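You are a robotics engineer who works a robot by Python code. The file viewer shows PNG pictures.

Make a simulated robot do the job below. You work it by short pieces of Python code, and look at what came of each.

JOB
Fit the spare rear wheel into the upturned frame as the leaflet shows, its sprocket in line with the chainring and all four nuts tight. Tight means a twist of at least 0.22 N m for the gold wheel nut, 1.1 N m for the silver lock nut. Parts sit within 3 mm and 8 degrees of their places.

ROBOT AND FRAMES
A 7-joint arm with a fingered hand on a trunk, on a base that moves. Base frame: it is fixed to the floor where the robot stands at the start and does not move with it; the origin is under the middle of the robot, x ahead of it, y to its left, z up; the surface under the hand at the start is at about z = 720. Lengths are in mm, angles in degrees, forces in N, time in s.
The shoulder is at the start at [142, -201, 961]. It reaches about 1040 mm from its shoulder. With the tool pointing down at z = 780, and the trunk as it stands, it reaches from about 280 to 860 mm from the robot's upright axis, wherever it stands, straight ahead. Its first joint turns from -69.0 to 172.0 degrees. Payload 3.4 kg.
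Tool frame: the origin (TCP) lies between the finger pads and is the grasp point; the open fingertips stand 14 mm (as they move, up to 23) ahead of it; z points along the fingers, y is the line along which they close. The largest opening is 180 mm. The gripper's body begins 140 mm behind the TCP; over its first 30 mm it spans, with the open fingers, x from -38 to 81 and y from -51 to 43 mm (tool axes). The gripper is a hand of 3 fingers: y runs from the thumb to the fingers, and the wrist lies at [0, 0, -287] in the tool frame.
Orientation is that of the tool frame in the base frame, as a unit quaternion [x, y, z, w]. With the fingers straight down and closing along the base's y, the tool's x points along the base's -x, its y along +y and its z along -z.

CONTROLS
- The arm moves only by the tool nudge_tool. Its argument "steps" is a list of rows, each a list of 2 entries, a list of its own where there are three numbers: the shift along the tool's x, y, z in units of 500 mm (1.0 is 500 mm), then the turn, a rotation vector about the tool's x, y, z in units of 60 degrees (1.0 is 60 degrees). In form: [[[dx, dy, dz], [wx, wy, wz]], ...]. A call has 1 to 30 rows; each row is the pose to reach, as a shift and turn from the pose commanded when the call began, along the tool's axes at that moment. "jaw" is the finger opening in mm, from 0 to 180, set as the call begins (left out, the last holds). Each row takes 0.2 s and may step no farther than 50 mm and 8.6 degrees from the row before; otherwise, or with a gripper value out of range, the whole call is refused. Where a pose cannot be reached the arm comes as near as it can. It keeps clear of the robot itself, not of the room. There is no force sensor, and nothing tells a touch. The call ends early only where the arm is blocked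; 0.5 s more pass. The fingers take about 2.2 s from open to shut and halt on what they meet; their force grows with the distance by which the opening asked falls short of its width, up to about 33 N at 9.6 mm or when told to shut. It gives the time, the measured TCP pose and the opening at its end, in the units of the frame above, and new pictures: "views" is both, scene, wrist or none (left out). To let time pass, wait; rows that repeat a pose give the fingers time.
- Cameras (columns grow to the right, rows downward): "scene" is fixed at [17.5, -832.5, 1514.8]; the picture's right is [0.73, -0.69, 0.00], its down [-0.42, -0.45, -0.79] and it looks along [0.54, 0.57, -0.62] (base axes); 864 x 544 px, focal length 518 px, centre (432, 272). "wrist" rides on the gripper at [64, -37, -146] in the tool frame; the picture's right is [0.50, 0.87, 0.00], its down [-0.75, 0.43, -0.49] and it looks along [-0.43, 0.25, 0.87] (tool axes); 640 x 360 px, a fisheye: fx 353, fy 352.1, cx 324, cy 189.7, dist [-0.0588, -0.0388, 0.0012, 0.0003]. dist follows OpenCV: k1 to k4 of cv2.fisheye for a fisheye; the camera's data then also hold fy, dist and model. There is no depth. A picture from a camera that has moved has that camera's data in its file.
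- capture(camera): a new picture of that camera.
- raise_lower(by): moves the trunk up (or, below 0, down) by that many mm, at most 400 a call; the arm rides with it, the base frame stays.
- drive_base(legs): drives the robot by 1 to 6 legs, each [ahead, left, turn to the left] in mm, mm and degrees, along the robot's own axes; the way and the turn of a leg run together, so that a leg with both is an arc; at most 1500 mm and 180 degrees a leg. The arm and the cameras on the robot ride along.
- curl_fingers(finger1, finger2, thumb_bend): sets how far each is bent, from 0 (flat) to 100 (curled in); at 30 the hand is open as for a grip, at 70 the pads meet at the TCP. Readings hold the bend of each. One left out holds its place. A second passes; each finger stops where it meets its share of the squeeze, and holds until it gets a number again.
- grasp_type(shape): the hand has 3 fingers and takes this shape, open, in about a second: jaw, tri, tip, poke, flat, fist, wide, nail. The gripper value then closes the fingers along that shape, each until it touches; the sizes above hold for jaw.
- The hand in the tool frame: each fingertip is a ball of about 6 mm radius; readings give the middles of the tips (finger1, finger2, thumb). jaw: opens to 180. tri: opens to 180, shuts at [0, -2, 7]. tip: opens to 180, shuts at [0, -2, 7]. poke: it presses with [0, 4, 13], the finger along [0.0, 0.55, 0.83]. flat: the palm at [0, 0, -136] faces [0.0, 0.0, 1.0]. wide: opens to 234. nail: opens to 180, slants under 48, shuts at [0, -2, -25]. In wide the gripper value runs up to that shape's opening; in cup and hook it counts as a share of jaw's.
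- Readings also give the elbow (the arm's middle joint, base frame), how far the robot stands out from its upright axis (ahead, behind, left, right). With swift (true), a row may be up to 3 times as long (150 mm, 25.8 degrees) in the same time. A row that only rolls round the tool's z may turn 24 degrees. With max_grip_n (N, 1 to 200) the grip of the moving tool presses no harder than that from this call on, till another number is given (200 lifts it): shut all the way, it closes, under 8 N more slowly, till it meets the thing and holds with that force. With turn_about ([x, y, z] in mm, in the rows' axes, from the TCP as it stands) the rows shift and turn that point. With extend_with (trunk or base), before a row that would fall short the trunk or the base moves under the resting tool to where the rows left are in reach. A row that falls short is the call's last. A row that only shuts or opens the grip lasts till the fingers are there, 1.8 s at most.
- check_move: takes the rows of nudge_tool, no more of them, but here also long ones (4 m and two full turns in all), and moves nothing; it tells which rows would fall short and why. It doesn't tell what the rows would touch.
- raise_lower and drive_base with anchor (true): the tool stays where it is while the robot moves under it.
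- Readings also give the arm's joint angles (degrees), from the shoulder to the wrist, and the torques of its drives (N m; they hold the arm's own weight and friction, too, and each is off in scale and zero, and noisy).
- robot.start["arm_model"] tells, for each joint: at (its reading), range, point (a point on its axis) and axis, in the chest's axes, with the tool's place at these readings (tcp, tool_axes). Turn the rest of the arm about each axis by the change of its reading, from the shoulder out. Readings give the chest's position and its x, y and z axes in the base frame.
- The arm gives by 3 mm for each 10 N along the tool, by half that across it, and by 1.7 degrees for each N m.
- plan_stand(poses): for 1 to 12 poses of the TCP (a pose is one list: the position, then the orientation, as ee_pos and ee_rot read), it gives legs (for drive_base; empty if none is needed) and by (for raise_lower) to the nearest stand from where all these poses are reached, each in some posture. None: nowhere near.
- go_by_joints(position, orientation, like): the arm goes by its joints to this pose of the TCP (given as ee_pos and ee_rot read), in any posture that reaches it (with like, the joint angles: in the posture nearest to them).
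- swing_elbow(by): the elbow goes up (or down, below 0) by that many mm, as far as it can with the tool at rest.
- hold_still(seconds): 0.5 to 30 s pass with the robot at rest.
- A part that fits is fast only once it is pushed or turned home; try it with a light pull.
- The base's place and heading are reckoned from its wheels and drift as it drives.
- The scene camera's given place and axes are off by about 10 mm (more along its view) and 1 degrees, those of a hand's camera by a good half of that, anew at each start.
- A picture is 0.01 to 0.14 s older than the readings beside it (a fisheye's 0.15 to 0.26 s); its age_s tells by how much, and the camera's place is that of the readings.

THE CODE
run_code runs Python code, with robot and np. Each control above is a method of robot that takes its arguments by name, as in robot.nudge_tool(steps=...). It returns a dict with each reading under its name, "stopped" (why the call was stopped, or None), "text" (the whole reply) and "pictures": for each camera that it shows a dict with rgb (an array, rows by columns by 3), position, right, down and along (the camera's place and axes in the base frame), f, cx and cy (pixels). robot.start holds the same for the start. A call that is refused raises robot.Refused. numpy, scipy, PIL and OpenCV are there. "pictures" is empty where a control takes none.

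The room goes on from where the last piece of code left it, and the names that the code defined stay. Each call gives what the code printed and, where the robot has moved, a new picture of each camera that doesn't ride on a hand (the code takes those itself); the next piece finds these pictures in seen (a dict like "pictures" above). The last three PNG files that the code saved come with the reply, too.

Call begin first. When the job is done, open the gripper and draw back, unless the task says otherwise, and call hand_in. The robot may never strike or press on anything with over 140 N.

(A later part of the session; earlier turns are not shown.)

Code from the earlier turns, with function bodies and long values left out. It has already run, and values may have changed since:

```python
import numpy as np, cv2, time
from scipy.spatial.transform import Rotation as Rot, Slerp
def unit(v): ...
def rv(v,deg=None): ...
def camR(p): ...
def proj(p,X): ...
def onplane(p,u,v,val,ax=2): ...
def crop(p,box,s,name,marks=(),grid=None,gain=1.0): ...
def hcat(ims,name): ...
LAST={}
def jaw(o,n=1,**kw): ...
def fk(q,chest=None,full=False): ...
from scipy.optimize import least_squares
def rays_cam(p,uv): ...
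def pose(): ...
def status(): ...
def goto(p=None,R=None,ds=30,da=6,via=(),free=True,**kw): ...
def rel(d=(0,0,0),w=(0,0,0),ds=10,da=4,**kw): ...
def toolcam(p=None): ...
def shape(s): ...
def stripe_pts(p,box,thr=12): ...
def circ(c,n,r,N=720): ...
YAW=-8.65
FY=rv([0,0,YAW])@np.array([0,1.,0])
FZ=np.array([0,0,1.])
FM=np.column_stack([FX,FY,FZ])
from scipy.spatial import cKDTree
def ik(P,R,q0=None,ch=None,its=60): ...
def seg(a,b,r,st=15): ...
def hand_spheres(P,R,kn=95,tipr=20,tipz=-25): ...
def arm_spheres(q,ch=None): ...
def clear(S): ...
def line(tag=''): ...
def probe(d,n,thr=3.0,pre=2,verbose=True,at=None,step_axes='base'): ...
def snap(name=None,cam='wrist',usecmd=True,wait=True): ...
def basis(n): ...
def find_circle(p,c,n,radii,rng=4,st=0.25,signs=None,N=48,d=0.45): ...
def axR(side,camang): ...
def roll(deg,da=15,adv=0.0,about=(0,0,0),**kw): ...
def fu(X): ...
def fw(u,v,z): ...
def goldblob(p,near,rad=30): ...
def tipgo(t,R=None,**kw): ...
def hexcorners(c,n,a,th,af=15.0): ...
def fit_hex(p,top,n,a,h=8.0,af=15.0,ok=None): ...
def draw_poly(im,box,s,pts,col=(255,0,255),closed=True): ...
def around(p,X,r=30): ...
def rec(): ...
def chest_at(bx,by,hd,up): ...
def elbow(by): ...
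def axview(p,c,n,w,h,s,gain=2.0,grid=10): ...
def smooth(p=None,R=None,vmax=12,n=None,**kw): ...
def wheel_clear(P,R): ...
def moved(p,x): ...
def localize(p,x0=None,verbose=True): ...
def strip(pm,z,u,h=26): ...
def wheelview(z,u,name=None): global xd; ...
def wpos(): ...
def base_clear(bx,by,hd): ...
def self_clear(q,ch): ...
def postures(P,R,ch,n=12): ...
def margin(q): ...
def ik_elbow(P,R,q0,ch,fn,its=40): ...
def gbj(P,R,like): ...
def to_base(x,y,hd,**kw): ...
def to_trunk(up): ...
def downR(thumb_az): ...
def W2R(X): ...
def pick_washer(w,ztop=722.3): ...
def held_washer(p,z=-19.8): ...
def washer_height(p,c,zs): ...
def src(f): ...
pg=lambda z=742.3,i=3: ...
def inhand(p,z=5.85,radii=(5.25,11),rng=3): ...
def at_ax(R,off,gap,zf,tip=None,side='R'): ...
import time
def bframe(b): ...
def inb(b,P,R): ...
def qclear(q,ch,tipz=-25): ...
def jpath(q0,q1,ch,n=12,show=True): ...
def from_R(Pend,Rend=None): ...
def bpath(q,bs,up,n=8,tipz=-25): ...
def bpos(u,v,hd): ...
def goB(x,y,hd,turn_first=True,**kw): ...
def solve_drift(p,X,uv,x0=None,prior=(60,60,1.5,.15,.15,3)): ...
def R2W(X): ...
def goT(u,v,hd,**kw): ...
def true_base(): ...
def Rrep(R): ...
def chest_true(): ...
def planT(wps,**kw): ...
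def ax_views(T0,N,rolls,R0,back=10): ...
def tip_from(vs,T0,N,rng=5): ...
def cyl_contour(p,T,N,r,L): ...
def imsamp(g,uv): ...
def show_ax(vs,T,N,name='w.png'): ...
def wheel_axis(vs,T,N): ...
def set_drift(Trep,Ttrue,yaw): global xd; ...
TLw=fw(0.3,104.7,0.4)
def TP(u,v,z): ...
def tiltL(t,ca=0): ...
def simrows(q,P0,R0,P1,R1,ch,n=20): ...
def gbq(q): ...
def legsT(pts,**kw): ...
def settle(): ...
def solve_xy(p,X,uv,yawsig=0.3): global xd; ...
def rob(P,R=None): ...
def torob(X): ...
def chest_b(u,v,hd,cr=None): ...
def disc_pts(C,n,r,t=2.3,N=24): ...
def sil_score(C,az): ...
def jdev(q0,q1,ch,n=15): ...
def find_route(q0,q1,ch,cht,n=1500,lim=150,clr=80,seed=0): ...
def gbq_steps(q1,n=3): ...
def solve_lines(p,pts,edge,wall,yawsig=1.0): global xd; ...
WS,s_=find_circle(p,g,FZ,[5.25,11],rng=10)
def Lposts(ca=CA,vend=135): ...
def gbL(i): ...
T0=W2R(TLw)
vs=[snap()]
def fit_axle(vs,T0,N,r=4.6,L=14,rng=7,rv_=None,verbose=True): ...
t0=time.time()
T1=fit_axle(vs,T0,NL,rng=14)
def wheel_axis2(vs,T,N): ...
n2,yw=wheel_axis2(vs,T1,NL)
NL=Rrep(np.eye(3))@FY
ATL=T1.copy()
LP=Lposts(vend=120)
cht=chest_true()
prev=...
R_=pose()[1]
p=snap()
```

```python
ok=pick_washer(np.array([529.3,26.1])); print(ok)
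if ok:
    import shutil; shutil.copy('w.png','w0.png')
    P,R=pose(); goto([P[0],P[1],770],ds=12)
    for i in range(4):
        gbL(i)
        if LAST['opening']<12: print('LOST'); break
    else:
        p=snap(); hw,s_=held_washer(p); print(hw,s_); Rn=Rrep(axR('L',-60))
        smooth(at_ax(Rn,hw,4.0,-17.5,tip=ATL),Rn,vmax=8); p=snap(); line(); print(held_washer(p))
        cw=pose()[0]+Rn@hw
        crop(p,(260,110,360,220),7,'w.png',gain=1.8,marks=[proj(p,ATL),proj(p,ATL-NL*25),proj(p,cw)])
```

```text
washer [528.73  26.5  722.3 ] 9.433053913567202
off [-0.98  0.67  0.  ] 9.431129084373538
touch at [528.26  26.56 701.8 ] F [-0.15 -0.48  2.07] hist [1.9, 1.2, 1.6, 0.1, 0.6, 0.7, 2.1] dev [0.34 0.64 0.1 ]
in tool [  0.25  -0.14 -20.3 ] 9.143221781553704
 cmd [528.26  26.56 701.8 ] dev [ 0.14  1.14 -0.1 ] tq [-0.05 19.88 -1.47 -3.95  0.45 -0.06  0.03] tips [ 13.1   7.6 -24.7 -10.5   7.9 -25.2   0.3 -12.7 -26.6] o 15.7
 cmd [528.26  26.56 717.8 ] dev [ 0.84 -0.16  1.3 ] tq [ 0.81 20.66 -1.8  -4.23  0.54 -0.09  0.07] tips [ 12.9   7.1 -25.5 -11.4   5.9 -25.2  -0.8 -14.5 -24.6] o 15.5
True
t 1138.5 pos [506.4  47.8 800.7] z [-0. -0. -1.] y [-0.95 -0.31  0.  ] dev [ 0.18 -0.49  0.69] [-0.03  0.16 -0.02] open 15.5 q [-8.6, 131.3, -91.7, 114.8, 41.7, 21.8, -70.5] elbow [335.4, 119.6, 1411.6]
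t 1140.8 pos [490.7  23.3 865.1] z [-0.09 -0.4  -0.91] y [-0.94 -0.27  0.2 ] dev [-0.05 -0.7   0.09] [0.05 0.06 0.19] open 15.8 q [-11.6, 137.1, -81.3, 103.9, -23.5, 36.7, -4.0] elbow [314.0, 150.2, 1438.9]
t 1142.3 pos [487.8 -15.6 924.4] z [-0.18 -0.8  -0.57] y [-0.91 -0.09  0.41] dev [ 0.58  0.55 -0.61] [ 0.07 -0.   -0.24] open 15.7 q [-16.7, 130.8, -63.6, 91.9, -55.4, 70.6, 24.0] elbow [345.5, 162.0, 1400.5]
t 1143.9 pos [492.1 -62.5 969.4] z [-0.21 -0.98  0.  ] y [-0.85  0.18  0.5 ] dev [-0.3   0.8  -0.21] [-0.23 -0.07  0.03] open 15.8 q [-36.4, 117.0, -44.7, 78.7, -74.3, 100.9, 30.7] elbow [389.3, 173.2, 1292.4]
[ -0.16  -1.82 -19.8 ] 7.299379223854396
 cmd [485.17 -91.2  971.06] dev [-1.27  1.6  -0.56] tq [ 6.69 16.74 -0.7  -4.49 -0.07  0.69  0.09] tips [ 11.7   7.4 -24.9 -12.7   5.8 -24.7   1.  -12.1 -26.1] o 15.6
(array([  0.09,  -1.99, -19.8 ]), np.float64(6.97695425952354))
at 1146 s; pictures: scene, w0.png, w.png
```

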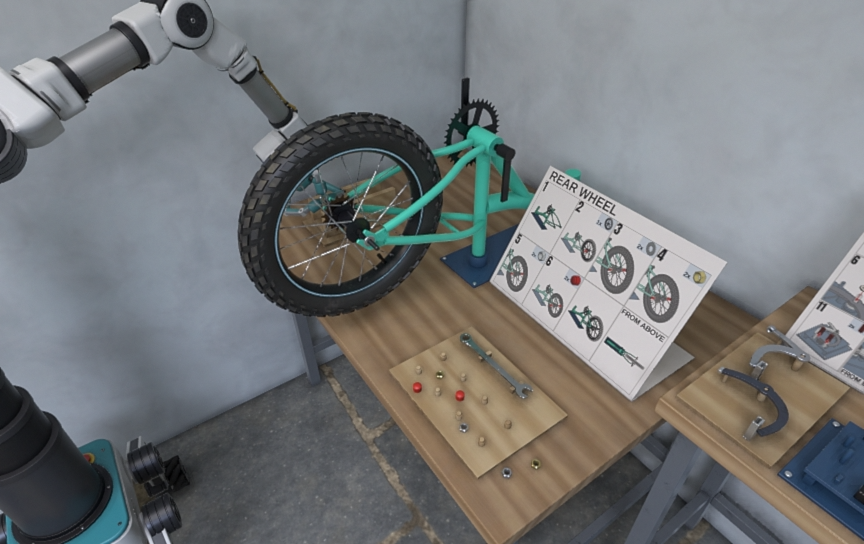

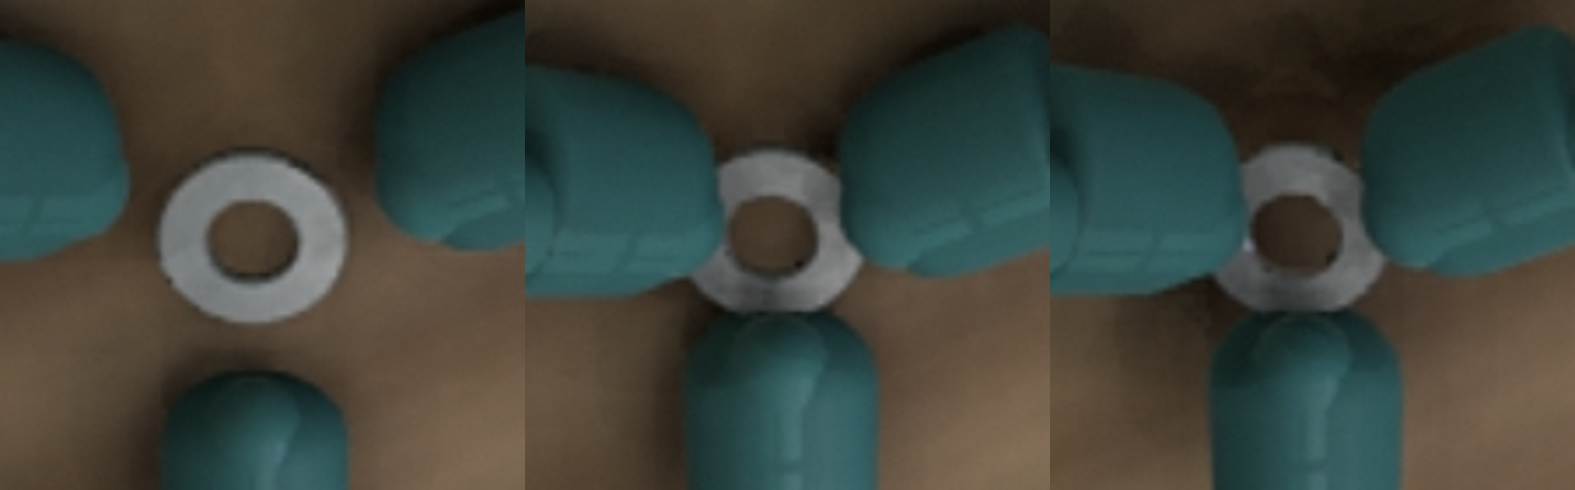

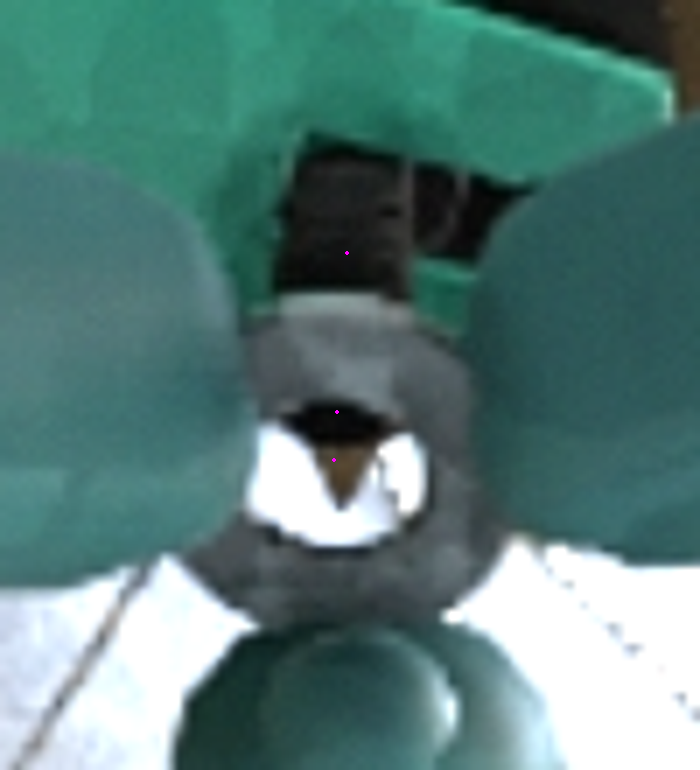

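```python
camdir=Rn@unit([64,-37,0])
rel(camdir*2.0,ds=2); p0=snap(); line(); a=crop(p0,(260,110,360,220),5,None,gain=1.8)
r_=probe(-NL*1.0,12,thr=2.5); p=snap(); line(); print(held_washer(p))
hcat([a,crop(p,(260,110,360,220),5,None,gain=1.8)],'w.png')
```

```text
cmd [486.86 -91.57 972.06] dev [-0.56  1.67  0.14] tq [ 6.73 17.66 -0.89 -4.98 -0.08  0.61  0.04] tips [ 11.7   7.4 -24.9 -10.8   5.4 -24.9   1.  -12.1 -26.1] o 15.6
touch at [ 484.97 -100.37  972.06] F [1.56 3.4  0.45] hist [-0.4, -0.9, 0.3, -0.6, 1.5, 2.4, 3.7] dev [ 1.83  2.97 -0.56]
 cmd [ 484.97 -100.37  972.06] dev [ 1.73  2.87 -0.66] tq [ 6.11 15.79 -2.14 -4.51  0.01  0.61  0.06] tips [ 12.2   6.7 -26.6 -10.6   5.7 -25.8   1.  -12.1 -26.1] o 15.8
(array([  0.08,  -1.46, -19.8 ]), np.float64(5.288414812099907))
at 1153 s; pictures: scene, w.png
```

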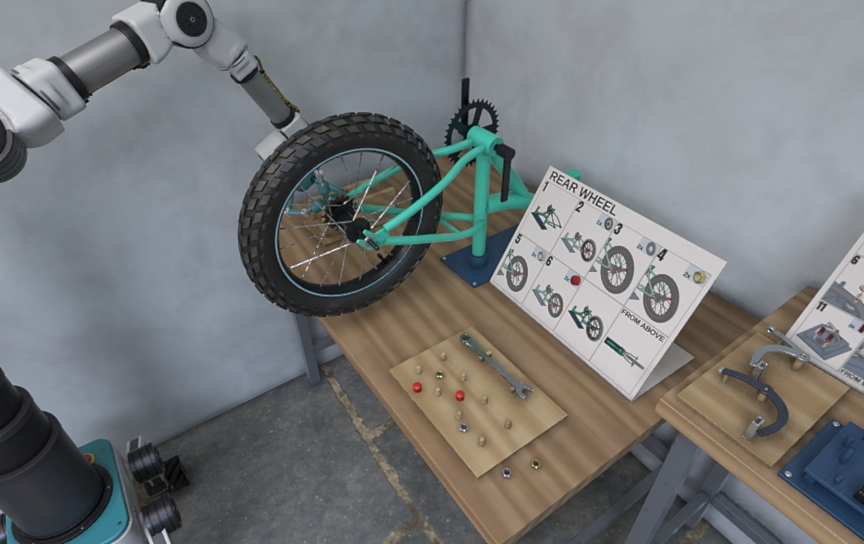

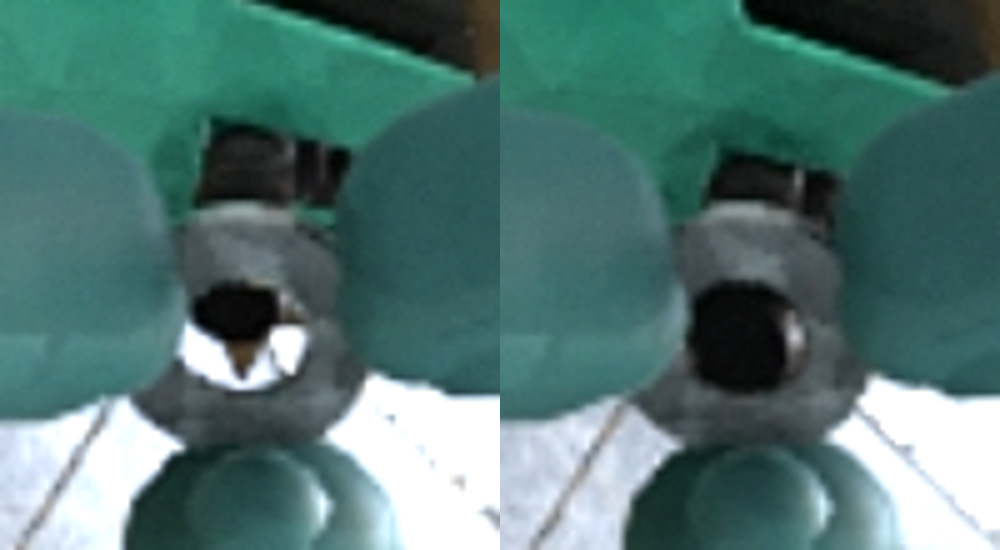

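```python
def gam(p,g=0.5):
    q=dict(p); q['rgb']=(255*(p['rgb']/255.)**g).astype(np.uint8); return q
ps=[snap() for _ in range(4)]; pa=dict(ps[0]); pa['rgb']=np.mean([q['rgb'].astype(float) for q in ps],0)
hcat([crop(gam(p0),(280,140,340,205),10,None),crop(gam(pa),(280,140,340,205),10,None)],'w.png')
print((p['P']-p0['P'])@np.column_stack([-NL,camdir,np.cross(-NL,camdir)]), (ATL-(p['P']+p['R']@[0.0,-1.7,-17.5]))@np.column_stack([-NL,camdir,np.cross(-NL,camdir)]))
```

```text
[ 6.72  0.55 -1.89] [-1.72 -2.4   1.34]
at 1153 s; pictures: w.png
```

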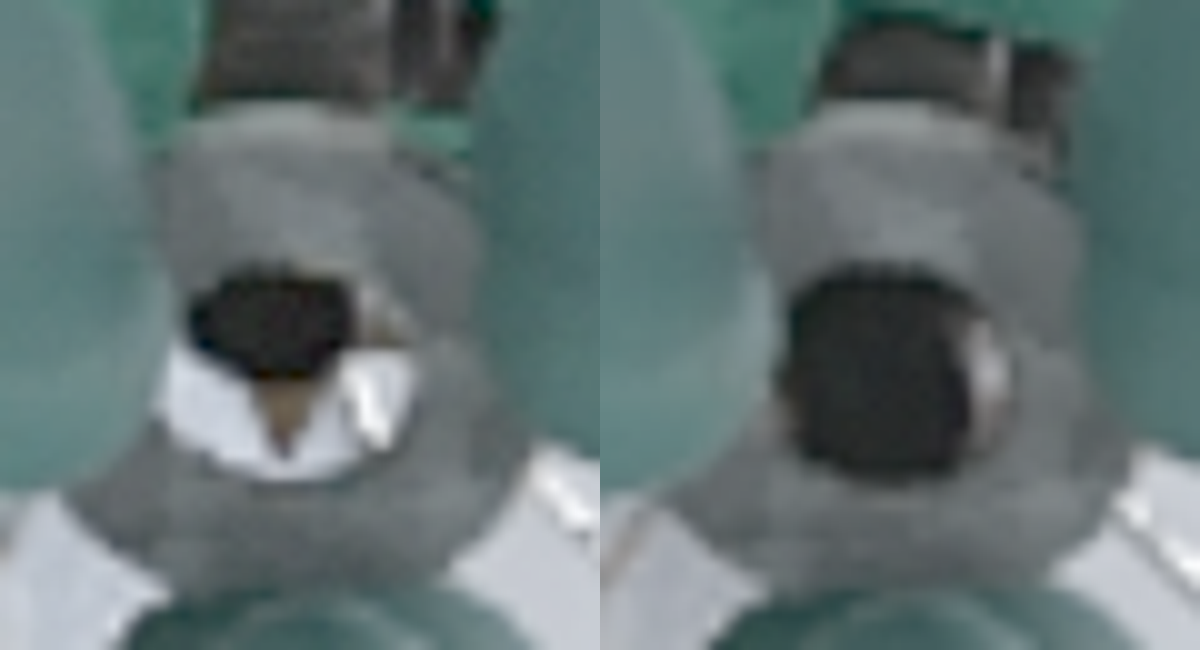

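```python
lat=Rn@np.array([0.5,0.866,0])
rel(NL*2.5); rel(-camdir*1.7-lat*0.5); p0=snap(); line()
r_=probe(-NL*1.0,9,thr=3.0); p=snap(); line(); print(held_washer(p))
hcat([crop(gam(p0),(270,130,350,215),7,None),crop(gam(p),(270,130,350,215),7,None)],'w.png')
```

```text
cmd [484.3  -97.67 970.77] dev [-0.2   0.57 -0.97] tq [ 6.43 16.89 -1.22 -4.8  -0.13  0.66  0.07] tips [ 12.2   6.7 -26.6 -10.9   6.  -25.5   0.9 -13.5 -25.8] o 15.8
touch at [ 483.25 -102.55  970.77] F [2.76 3.35 0.21] hist [1.5, 2.4, 3.9] dev [ 1.65  2.35 -0.77]
 cmd [ 483.25 -102.55  970.77] dev [ 1.75  2.25 -0.77] tq [ 5.5  15.65 -3.98 -2.97 -0.13  1.34  0.12] tips [  4.9   2.9 -26.3  -5.2   2.5 -26.1   0.5  -6.2 -25.9] o 1.6
(array([ -2.49,  -1.15, -19.8 ]), np.float64(2.308191059484625))
at 1158 s; pictures: scene, w.png
```

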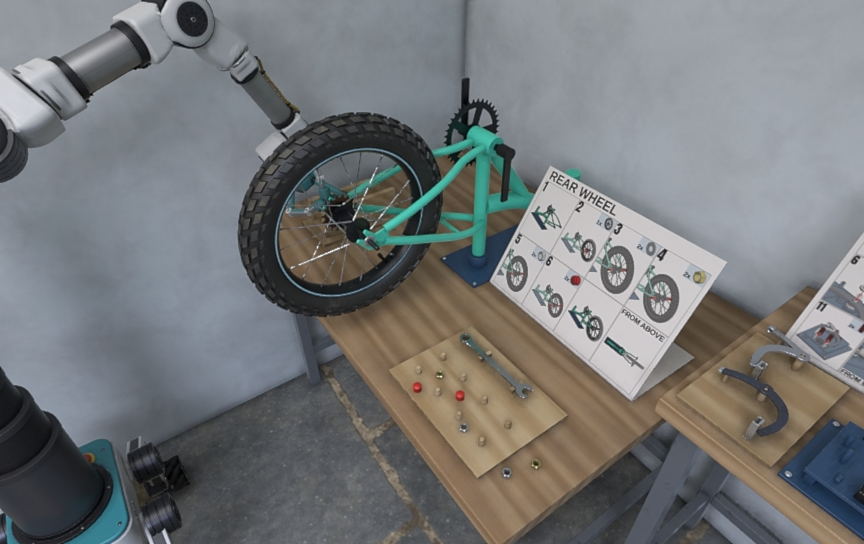

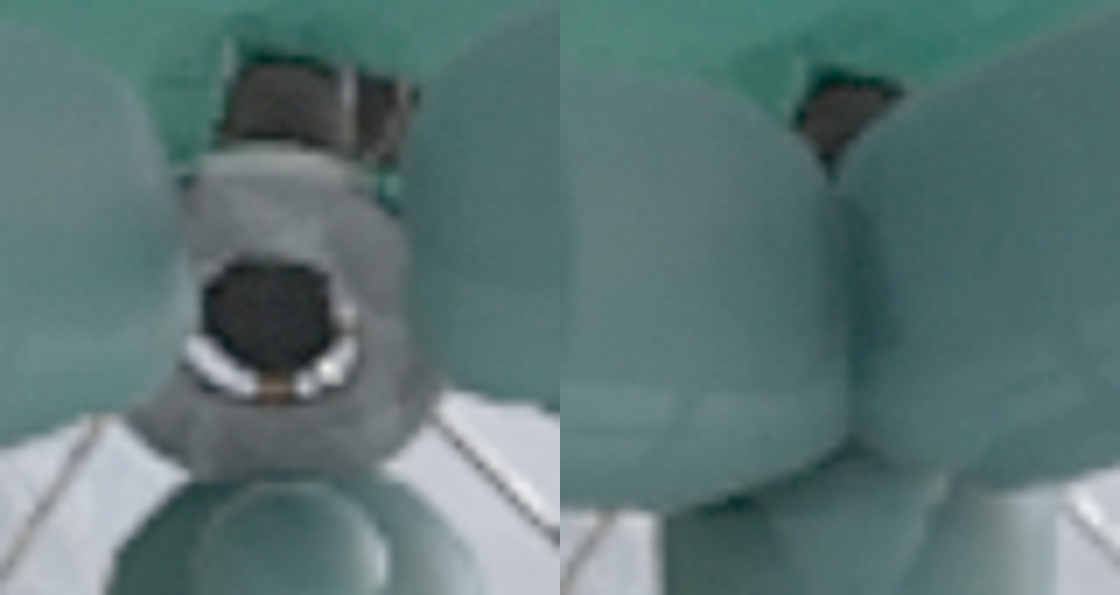

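```python
sc=snap(cam='scene')
hcat([crop(gam(p,0.7),(0,0,640,360),1.4,None),crop(gam(sc,0.7),(270,165,370,265),6,None,marks=[proj(sc,TLw)])],'w.png')
```

```text
at 1158 s; pictures: w.png
```

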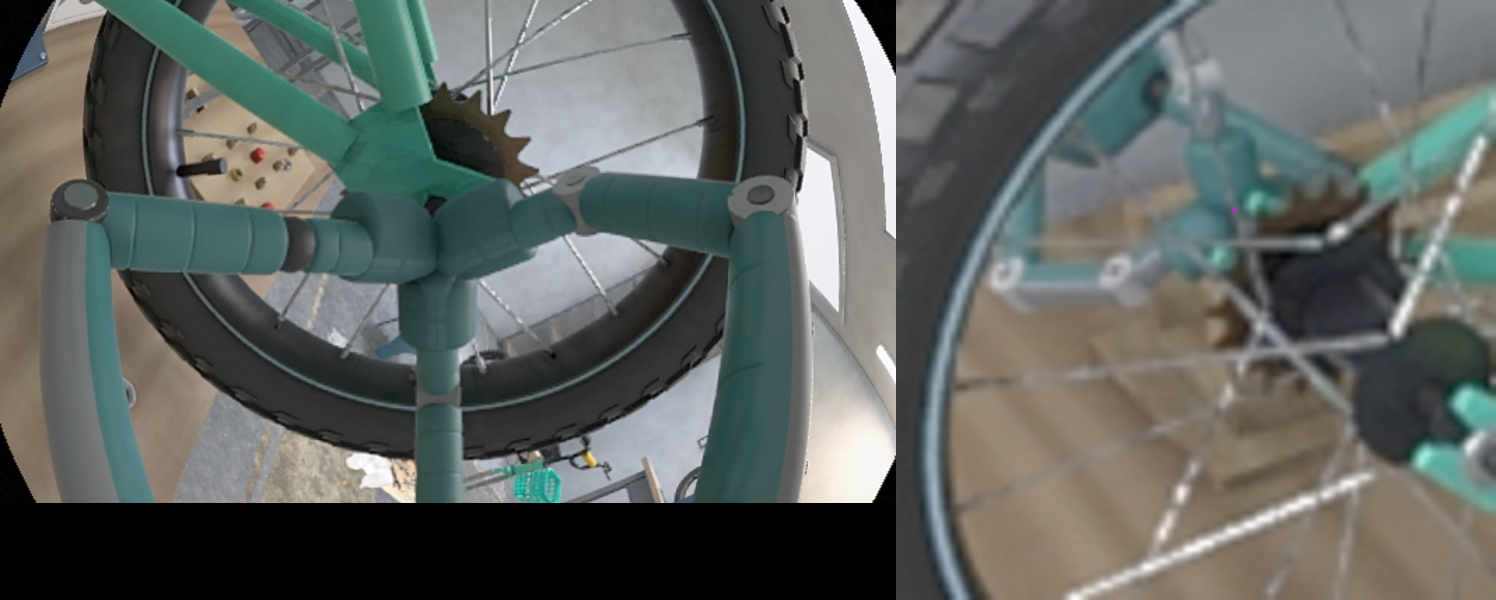

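```python
Xw=onplane(p,128/1.4,393/1.4,722); print(fu(R2W(Xw)))
rel(NL*12,ds=4); jaw(36); rel(NL*12,ds=6); roll(25); p=snap(); line()
crop(gam(p,0.7),(0,0,640,360),1.6,'w.png',marks=[proj(p,Xw)])
```

```text
[  -9.26   45.72 -247.61]
 cmd [488.3  -79.09 970.77] dev [ 0.4  -0.11 -0.17] tq [ 7.45 16.97 -1.02 -4.83 -0.12  0.65  0.04] tips [ 20.8  11.8 -24.6 -20.9  11.9 -25.2  -0.1 -25.1 -24.2] o 36.8
at 1163 s; pictures: scene, w.png
```

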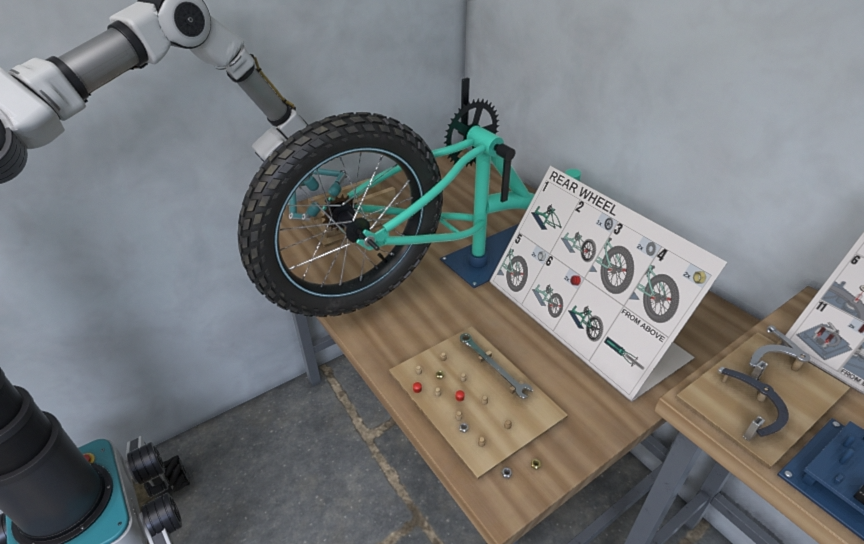

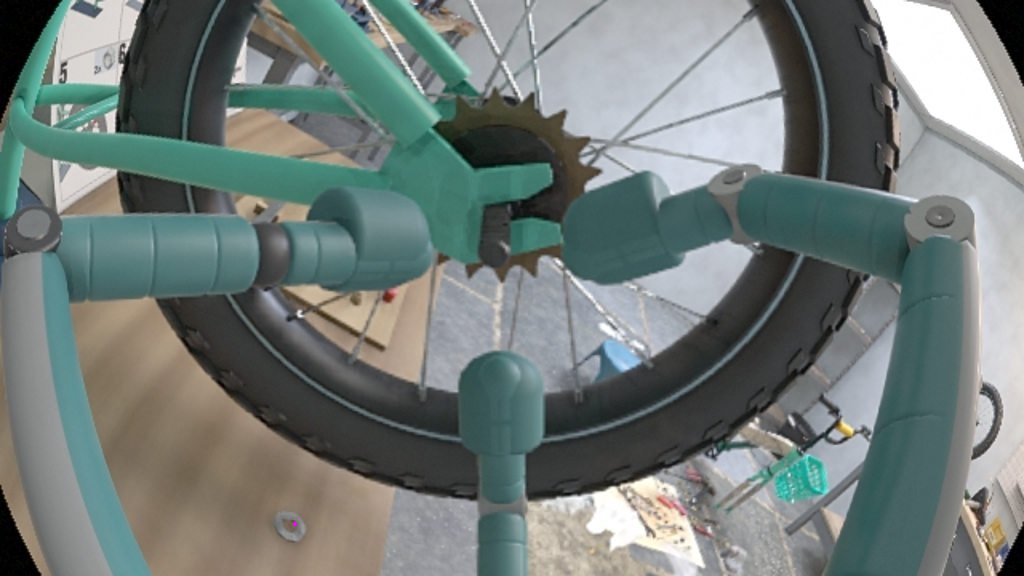

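```python
Wd,s_=find_circle(p,np.array([Xw[0],Xw[1],722.3]),FZ,[5.25,11],rng=8); print(Wd,s_,fu(R2W(Wd)))
goto(TP(0,152,969.6),Rrep(axR('L',-35)),ds=12); shape('poke'); print(LAST['fingertips'],LAST['bend']); p=snap(); print(status())
sc=snap(cam='scene')
hcat([crop(gam(p,0.7),(0,0,640,360),1.4,None),crop(gam(sc,0.7),(250,130,370,250),4,None)],'w.png')
```

```text
[ 471.22 -131.04  722.3 ] 4.942581723998144 [  -6.43   49.32 -247.31]
[[11.3, 7.7, -41.1], [-12.7, 7.4, -44.6], [-0.2, 6.8, 6.2]] [74.0, 75.0, 70.0]
t 1166.8 pos [499.3 -31.4 970.5] z [-0.21 -0.98 -0.  ] y [-0.97  0.21  0.09] dev [0.12 0.46 0.72] [0.12 0.05 0.07] open 0.0 q [-40.8, 118.0, -39.0, 75.9, -72.7, 103.4, 54.4] elbow [390.3, 188.7, 1288.1]
None
at 1167 s; pictures: scene, w.png
```

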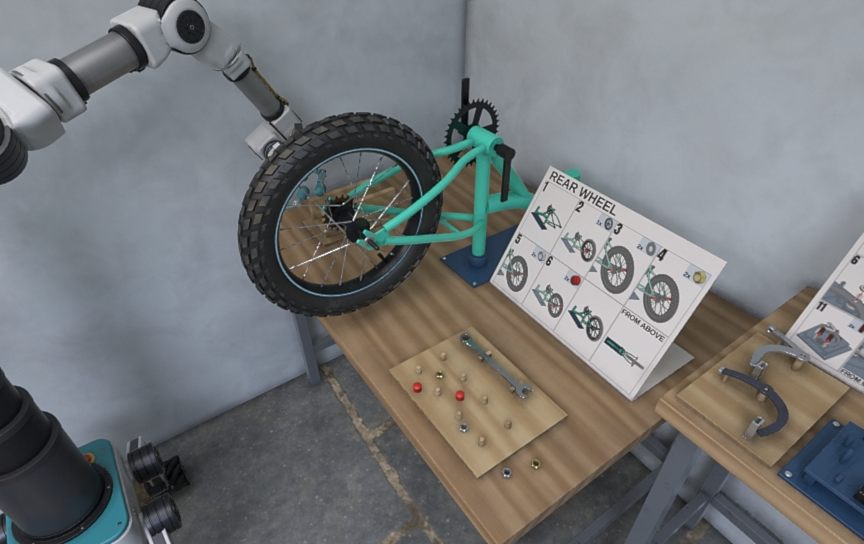

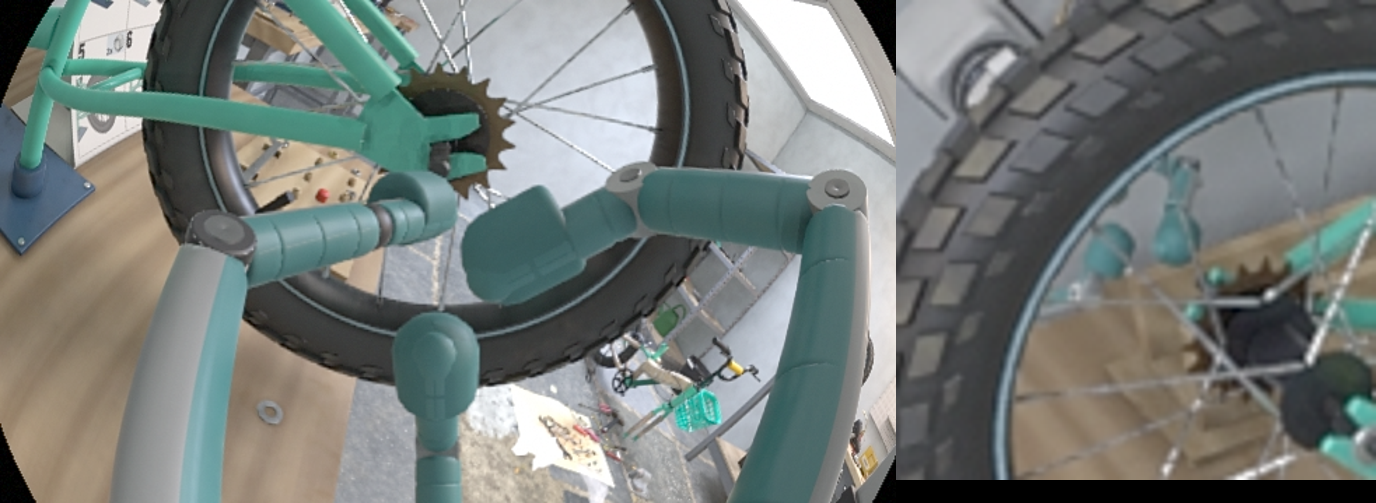

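```python
tc=toolcam(p)
def on_fplane(tc,uv,az):
    n=np.array([-np.sin(np.radians(az)),np.cos(np.radians(az)),0]); d=(rays_cam(tc,np.array([uv],float))@camR(tc).T)[0]; t=-(tc['position']@n)/(d@n); return np.round(tc['position']+d*t)
print('thumb knuckle',on_fplane(tc,(222/1.4,245/1.4),270),'mid',on_fplane(tc,(383/1.4,222/1.4),270))
print('f1 knuckle',on_fplane(tc,(832/1.4,205/1.4),30),'mid',on_fplane(tc,(628/1.4,200/1.4),30))
rel(NL*8); shape('flat'); print(LAST['fingertips'],LAST['bend']); p=snap(); sc=snap(cam='scene')
hcat([crop(gam(p,0.7),(0,0,640,360),1.4,None),crop(gam(sc,0.7),(250,130,370,250),4,None)],'w.png')
```

```text
thumb knuckle [  0. -49. -63.] mid [ -0. -17. -19.]
f1 knuckle [ 75.  43. -82.] mid [ 45.  26. -44.]
[[-0.7, 8.4, 19.5], [-1.3, -1.9, 20.5], [-0.4, 75.5, -15.9]] [68.0, 69.0, 0.0]
at 1169 s; pictures: scene, w.png
```

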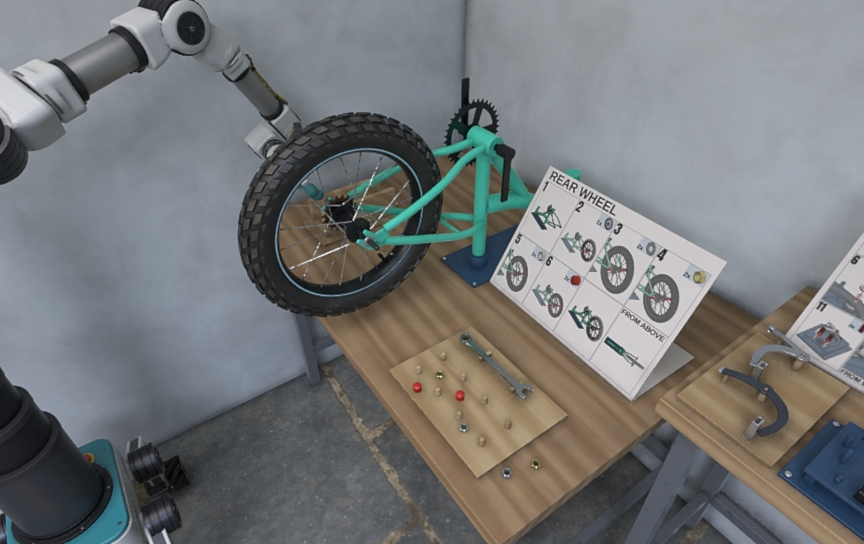

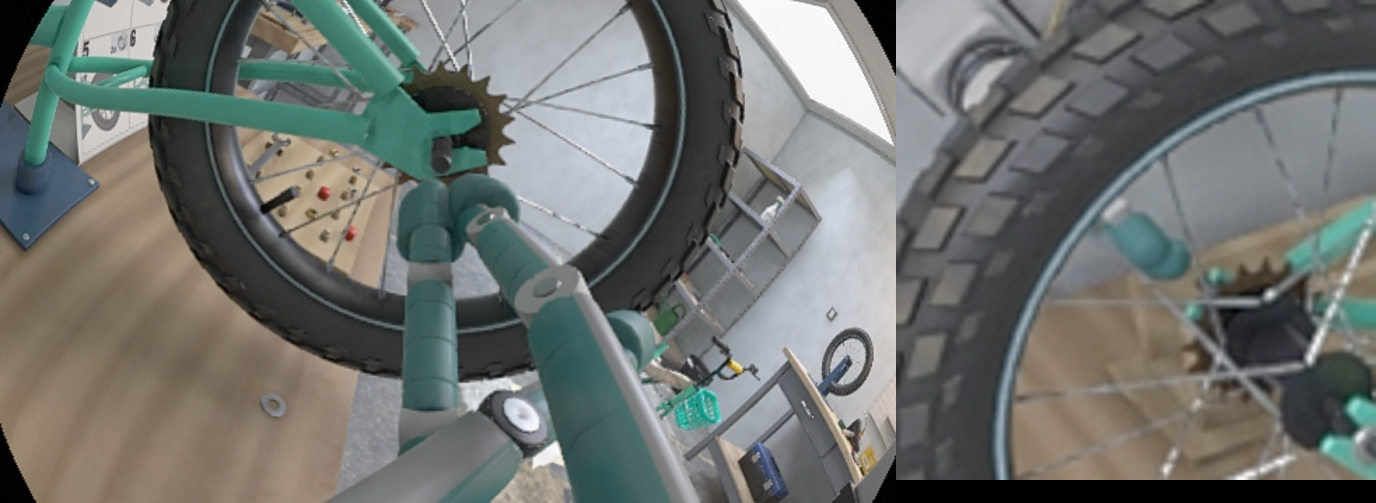

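```python
shape('poke'); TIP=np.array([0,6.8,6.4])
def poke_spheres(P,R):
    L=lambda a,b,r:seg(P+R@np.array(a,float),P+R@np.array(b,float),r)
    d=hand_spheres(P,R); d=dict(d) if isinstance(d,dict) else d
    f=L((0,-4,-6),(0,-17,-19),12)+L((0,-17,-19),(0,-49,-63),11)+L((0,-49,-63),(0,-30,-150),12)
    for s in (1,-1): f+=L((s*14,8,-43),(s*45,26,-44),12)+L((s*45,26,-44),(s*75,43,-82),11)+L((s*75,43,-82),(s*30,18,-150),12)
    d['fing']=f; return d
def simT(wps,q0,start,hs,show=True):
    """true-frame waypoints, min-norm ik, own hand model"""
    ch=chest_true(); q=np.array(q0,float); P0,R0=start; worst={}; em=0
    for P1,R1 in wps:
        w=Rot.from_matrix(R0.T@R1).as_rotvec(degrees=True); n=int(max(np.linalg.norm(P1-P0)/15,np.linalg.norm(w)/4,1))+1
        for t in np.linspace(0,1,n+1)[1:]:
            P=P0+(P1-P0)*t; R=R0@rv(w*t); q,e=ik(P,R,q,ch); em=max(em,e); d=clear(hs(P,R)); d.update(clear(arm_spheres(q,ch)))
            for k,v in d.items():
                if v[0]<worst.get(k,(1e9,))[0]: worst[k]=v
        P0,R0=P1,R1
        if show: print(np.round(q),'elbow',np.round(fu(fk(q,ch,True)[2][3])),round(em,1),worst); worst={}
    return q
def ballpose(u,v,z,t,ca=60): R=tiltL(t,ca); return (fw(u,v,z-969.6)-R@TIP,R)
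print(tiltL(42,60)[:,1]@FM)
cht=chest_true(); wd=fu(R2W(Wd))
Ph,Rh=ballpose(wd[0],120,800,42)
qh,e=ik_elbow(Ph,Rh,np.array([-15,125,-65,91,-55,65,140.]),cht,lambda x:fu(x)[1]-290); print(qh,e)
qn=np.array(LAST['joint angles']); print(jpath(qn,qh,cht,n=6))
simT([ballpose(wd[0],wd[1]+5,745,42),ballpose(wd[0],wd[1],726,42),ballpose(-15,120,726,45),ballpose(-20,170,726,58),ballpose(-20,220,726,70)],qh,(Ph,Rh),poke_spheres)
```

```text
[-0.    0.67 -0.74]
[-21.12 118.75 -66.11  87.96 -55.73  55.5  145.4 ] 0.2111951443692155
[ -3. 156.   3.] [-0. -1. -0.] ('wrist', (50, 'wall')) 245
[ -1. 139. -32.] [ 0.   -0.99 -0.15] ('fing', (56, 'wheel')) 245
[ -1. 127. -66.] [ 0.   -0.96 -0.29] ('fing', (58, 'wheel')) 244
[  -3.  120. -100.] [-0.   -0.9  -0.43] ('fing', (53, 'frame')) 243
[  -5.  118. -132.] [-0.   -0.83 -0.55] ('fing', (29, 'wheel')) 242
[  -6.  120. -160.] [ 0.   -0.74 -0.67] ('fing', (32, 'wheel')) 241
{'palm': (52, 'wall'), 'cam': (96, 'wheel'), 'fing': (29, 'wheel'), 'upper': (143, 'wall'), 'elbow': (101, 'wall'), 'fore': (53, 'wall'), 'wrist': (50, 'wall')}
[-23. 111. -71.  85. -58.  48. 146.] elbow [-128.  270.  314.] 0.2 {'palm': (77, 'wheel'), 'cam': (89, 'wheel'), 'fing': (16, 'wheel'), 'upper': (201, 'wall'), 'elbow': (157, 'wall'), 'fore': (101, 'stand'), 'wrist': (94, 'wheel')}
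[-24. 108. -69.  83. -59.  48. 147.] elbow [-123.  264.  296.] 0.2 {'palm': (82, 'wheel'), 'cam': (96, 'wheel'), 'fing': (10, 'table'), 'upper': (207, 'wheel'), 'elbow': (169, 'wheel'), 'fore': (87, 'stand'), 'wrist': (83, 'stand')}
[-23. 110. -61.  84. -61.  53. 150.] elbow [-126.  272.  305.] 0.2 {'palm': (58, 'stand'), 'cam': (107, 'wheel'), 'fing': (11, 'table'), 'upper': (210, 'wheel'), 'elbow': (172, 'wheel'), 'fore': (85, 'stand'), 'wrist': (82, 'stand')}
[-13. 115. -71.  90. -53.  42. 144.] elbow [-135.  260.  343.] 0.2 {'palm': (60, 'stand'), 'cam': (131, 'table'), 'fing': (11, 'table'), 'upper': (217, 'wall'), 'elbow': (173, 'wall'), 'fore': (101, 'stand'), 'wrist': (97, 'stand')}
[ -2. 117. -78.  93. -46.  34. 136.] elbow [-139.  233.  363.] 0.2 {'palm': (66, 'stand'), 'cam': (140, 'wheel'), 'fing': (10, 'table'), 'upper': (220, 'wheel'), 'elbow': (183, 'wheel'), 'fore': (135, 'stand'), 'wrist': (131, 'wheel')}
at 1170 s; pictures: scene
```

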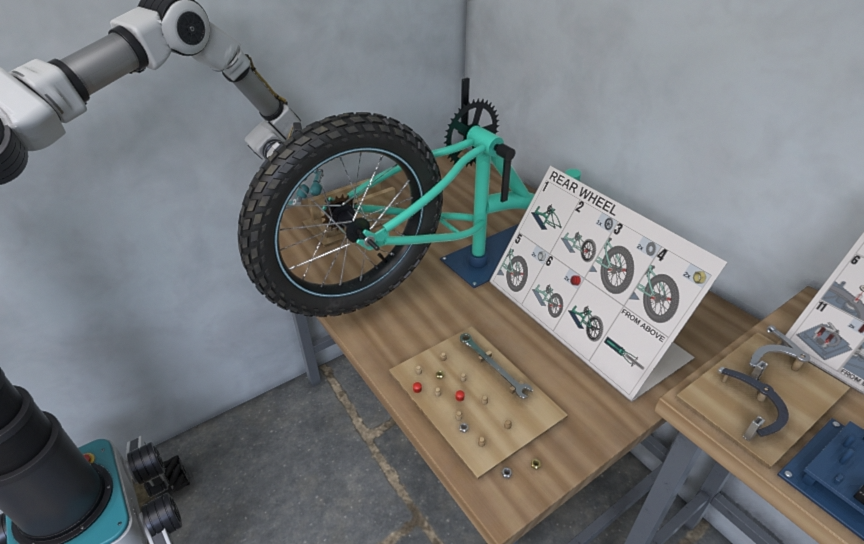

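```python
def rp(pr): return (W2R(pr[0]),Rrep(pr[1]))
gbj(*rp((Ph,Rh)),qh)
goto(*rp(ballpose(wd[0],wd[1]+25,752,42)),ds=12); p=snap(); line()
Wd,s_=find_circle(p,Wd,FZ,[5.25,11],rng=6); print(Wd,s_,fu(R2W(Wd)))
crop(gam(p,0.7),(0,0,640,360),1.6,'w.png',marks=[proj(p,Wd)])
```

```text
t 1172.2 pos [486.5 -60.7 808.4] z [-0.16 -0.73 -0.67] y [ 0.14  0.66 -0.74] dev [ 0.34  1.05 -0.94] [ 0.07 -0.03 -0.02] open 0.0 q [-21.9, 120.3, -67.0, 89.5, -54.1, 53.8, 144.7] elbow [379.7, 145.5, 1333.8]
 cmd [ 476.58 -105.98  760.86] dev [-0.28  0.78 -1.66] tq [ 3.32 18.71 -1.42 -4.4   0.07  0.51  0.02] tips [ 14.2   7.7 -45.9 -14.    8.2 -46.8   0.4  -0.3   7.6] o 0.0
[ 471.1  -131.82  722.3 ] 4.673856512147191 [  -6.39   48.54 -247.31]
at 1174 s; pictures: scene, w.png
```

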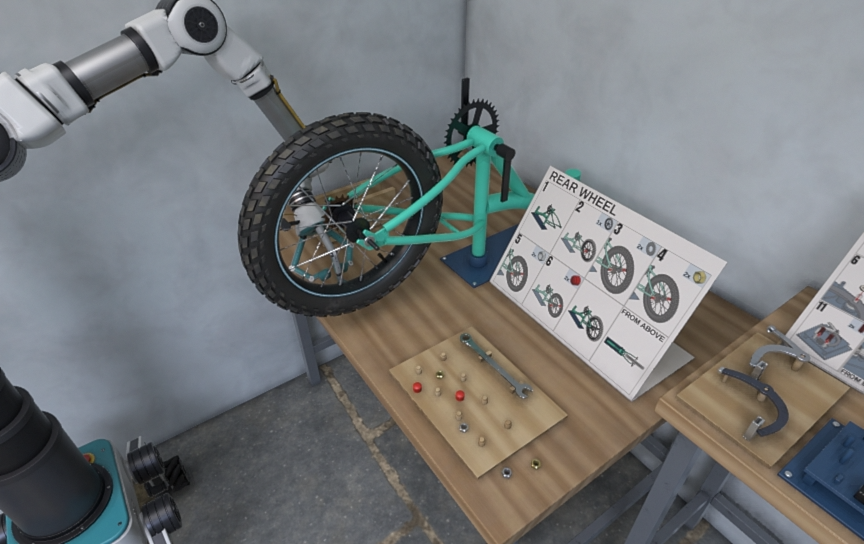

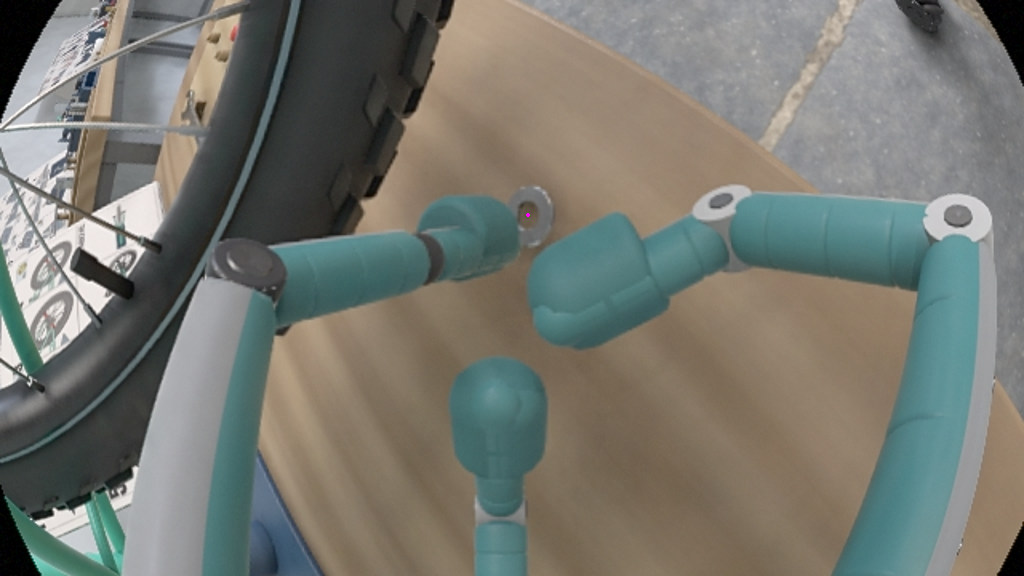

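```python
TIP=np.array([0.2,-0.3,7.3]); wd=fu(R2W(Wd))
goto(*rp(ballpose(wd[0],wd[1],733,42)),ds=8,free=False); p=snap(); line(); a=crop(gam(p,0.7),(255,95,375,205),5,None,marks=[proj(p,Wd)])
probe([0,0,-0.8],14,thr=2.0); p=snap(); line(); print('ball z',(pose()[0]+pose()[1]@TIP)[2])
hcat([a,crop(gam(p,0.7),(255,95,375,205),5,None,marks=[proj(p,Wd)])],'w.png')
```

```text
cmd [ 472.48 -126.36  737.67] dev [-0.58 -0.94  0.33] tq [ 2.65 19.6  -1.9  -3.85 -0.01  0.43  0.04] tips [ 14.2   7.7 -45.9 -14.    8.2 -46.8   0.4  -0.3   7.6] o 0.0
touch at [ 472.48 -126.36  729.67] F [-0.13  0.62  2.  ] hist [0.4, 1.1, -0.0, 0.2, -0.3, 0.9, 1.1, 2.0] dev [-0.58 -1.54  1.23]
 cmd [ 472.48 -126.36  729.67] dev [-0.58 -1.54  1.63] tq [ 2.73 17.65 -1.27 -3.78  0.29 -0.11  0.02] tips [ 14.2   7.7 -45.9 -14.    8.2 -46.8   0.5  -1.1   8. ] o 0.0
ball z 725.0064193759662
at 1181 s; pictures: scene, w.png
```

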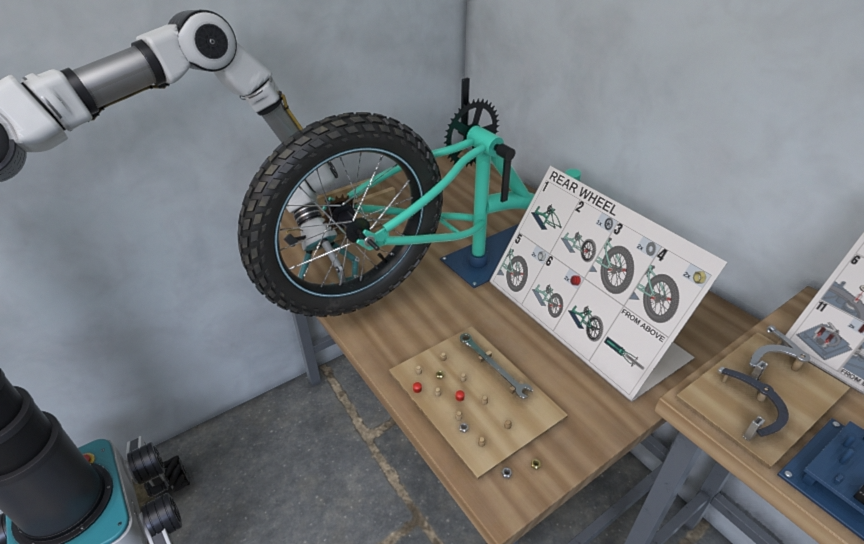

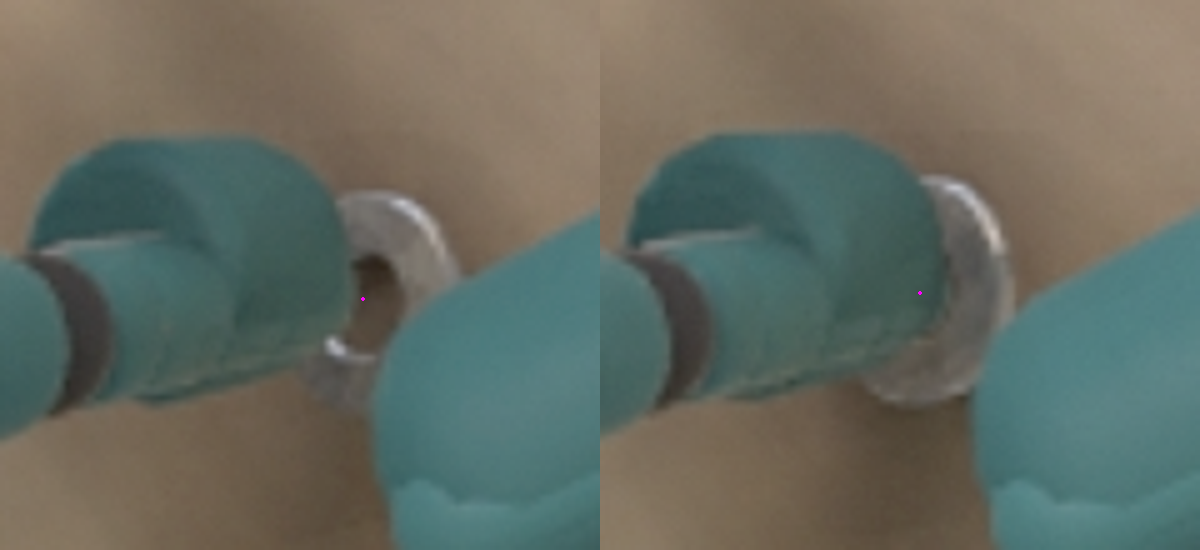

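```python
zb=725.3
goto(*rp(ballpose(wd[0]-2,wd[1]+30,zb,42)),ds=4,free=False); p=snap(); line(); a=crop(gam(p,0.7),(255,95,375,205),4,None)
c,s_=find_circle(p,(pose()[0]+pose()[1]@TIP)*[1,1,0]+[0,0,722.3],FZ,[11],rng=6); print(c-(pose()[0]+pose()[1]@TIP),s_)
a.save('w.png')
```

```text
cmd [476.85 -96.61 729.97] dev [-0.25 -0.19  1.13] tq [ 4.61 17.06  0.68 -4.06  0.69 -0.62  0.  ] tips [ 14.2   7.7 -45.9 -14.    8.2 -46.8   0.    0.2   7. ] o 0.0
[-0.06  0.68 -3.01] 4.638488439697179
at 1184 s; pictures: scene, w.png
```

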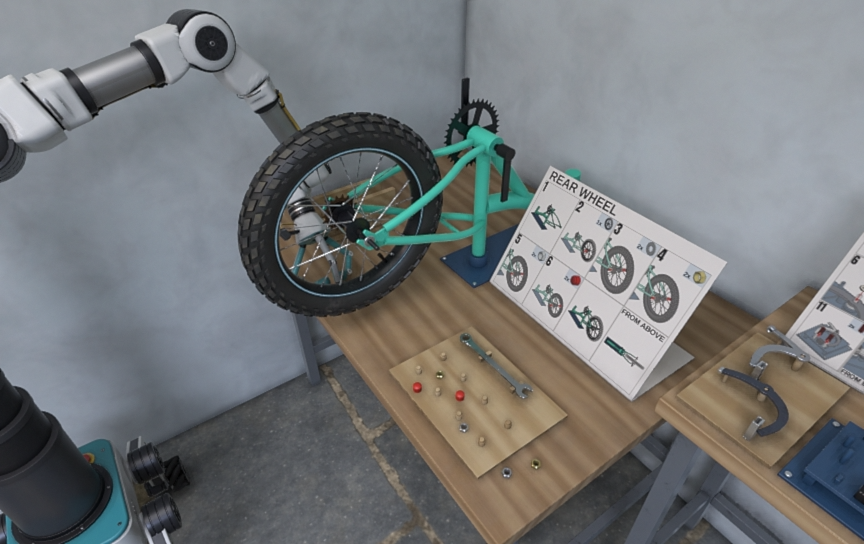

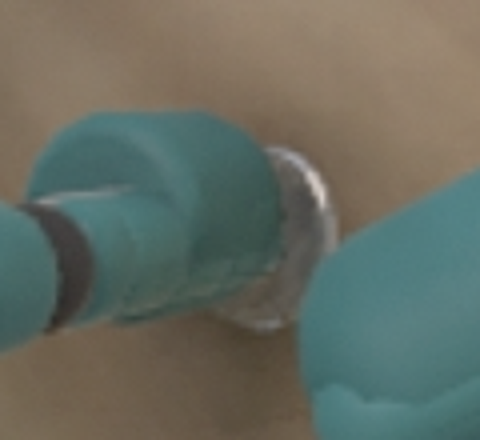

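```python
ims=[]
for (u,v,t) in ((-13,120,45),(-16,170,54),(-16,226,62)):
    goto(*rp(ballpose(u,v,zb+0.2,t)),ds=5,da=1.2,free=False); p=snap(); line(); ims.append(crop(gam(p,0.7),(255,95,375,205),3,None))
    B=pose()[0]+pose()[1]@TIP; c,s_=find_circle(p,B*[1,1,0]+[0,0,722.3],FZ,[11],rng=6); print(c-B,s_)
    if np.linalg.norm((c-B)[:2])>3 or s_<3: break
hcat(ims,'w.png'); print(status())
```

```text
cmd [481.02 -55.35 730.46] dev [-1.32 -0.85  1.94] tq [ 5.38 18.36  0.39 -3.88  0.49 -0.29  0.06] tips [ 14.2   7.7 -45.9 -14.    8.2 -46.8   0.    0.2   7. ] o 0.0
[ 0.36  0.98 -3.21] 4.284493882398788
 cmd [488.44  -6.66 731.24] dev [-0.34  0.46  0.76] tq [ 4.47 19.07  0.39 -3.89  0.35  0.03  0.08] tips [ 14.2   7.7 -45.9 -14.    8.2 -46.8  -0.3   0.8   6.9] o 0.0
[ 1.02  0.28 -3.21] 4.603764591025202
 cmd [500.06  47.26 731.81] dev [-0.16 -0.06  1.19] tq [ 4.48 21.29  0.83 -4.18  0.37  0.22  0.06] tips [ 14.2   7.7 -45.9 -14.    8.2 -46.8  -0.2  -0.3   6.9] o 0.0
[ 0.36  0.12 -3.21] 4.310275842255184
t 1194.0 pos [499.9  47.2 733. ] z [-0.1  -0.46 -0.88] y [ 0.18  0.86 -0.47] dev [-0.16 -0.06  1.19] [-0.18  0.08  0.07] open 0.0 q [-13.1, 115.2, -65.0, 88.6, -51.4, 44.1, 144.7] elbow [384.5, 108.9, 1313.2]
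None
at 1194 s; pictures: scene, w.png
```

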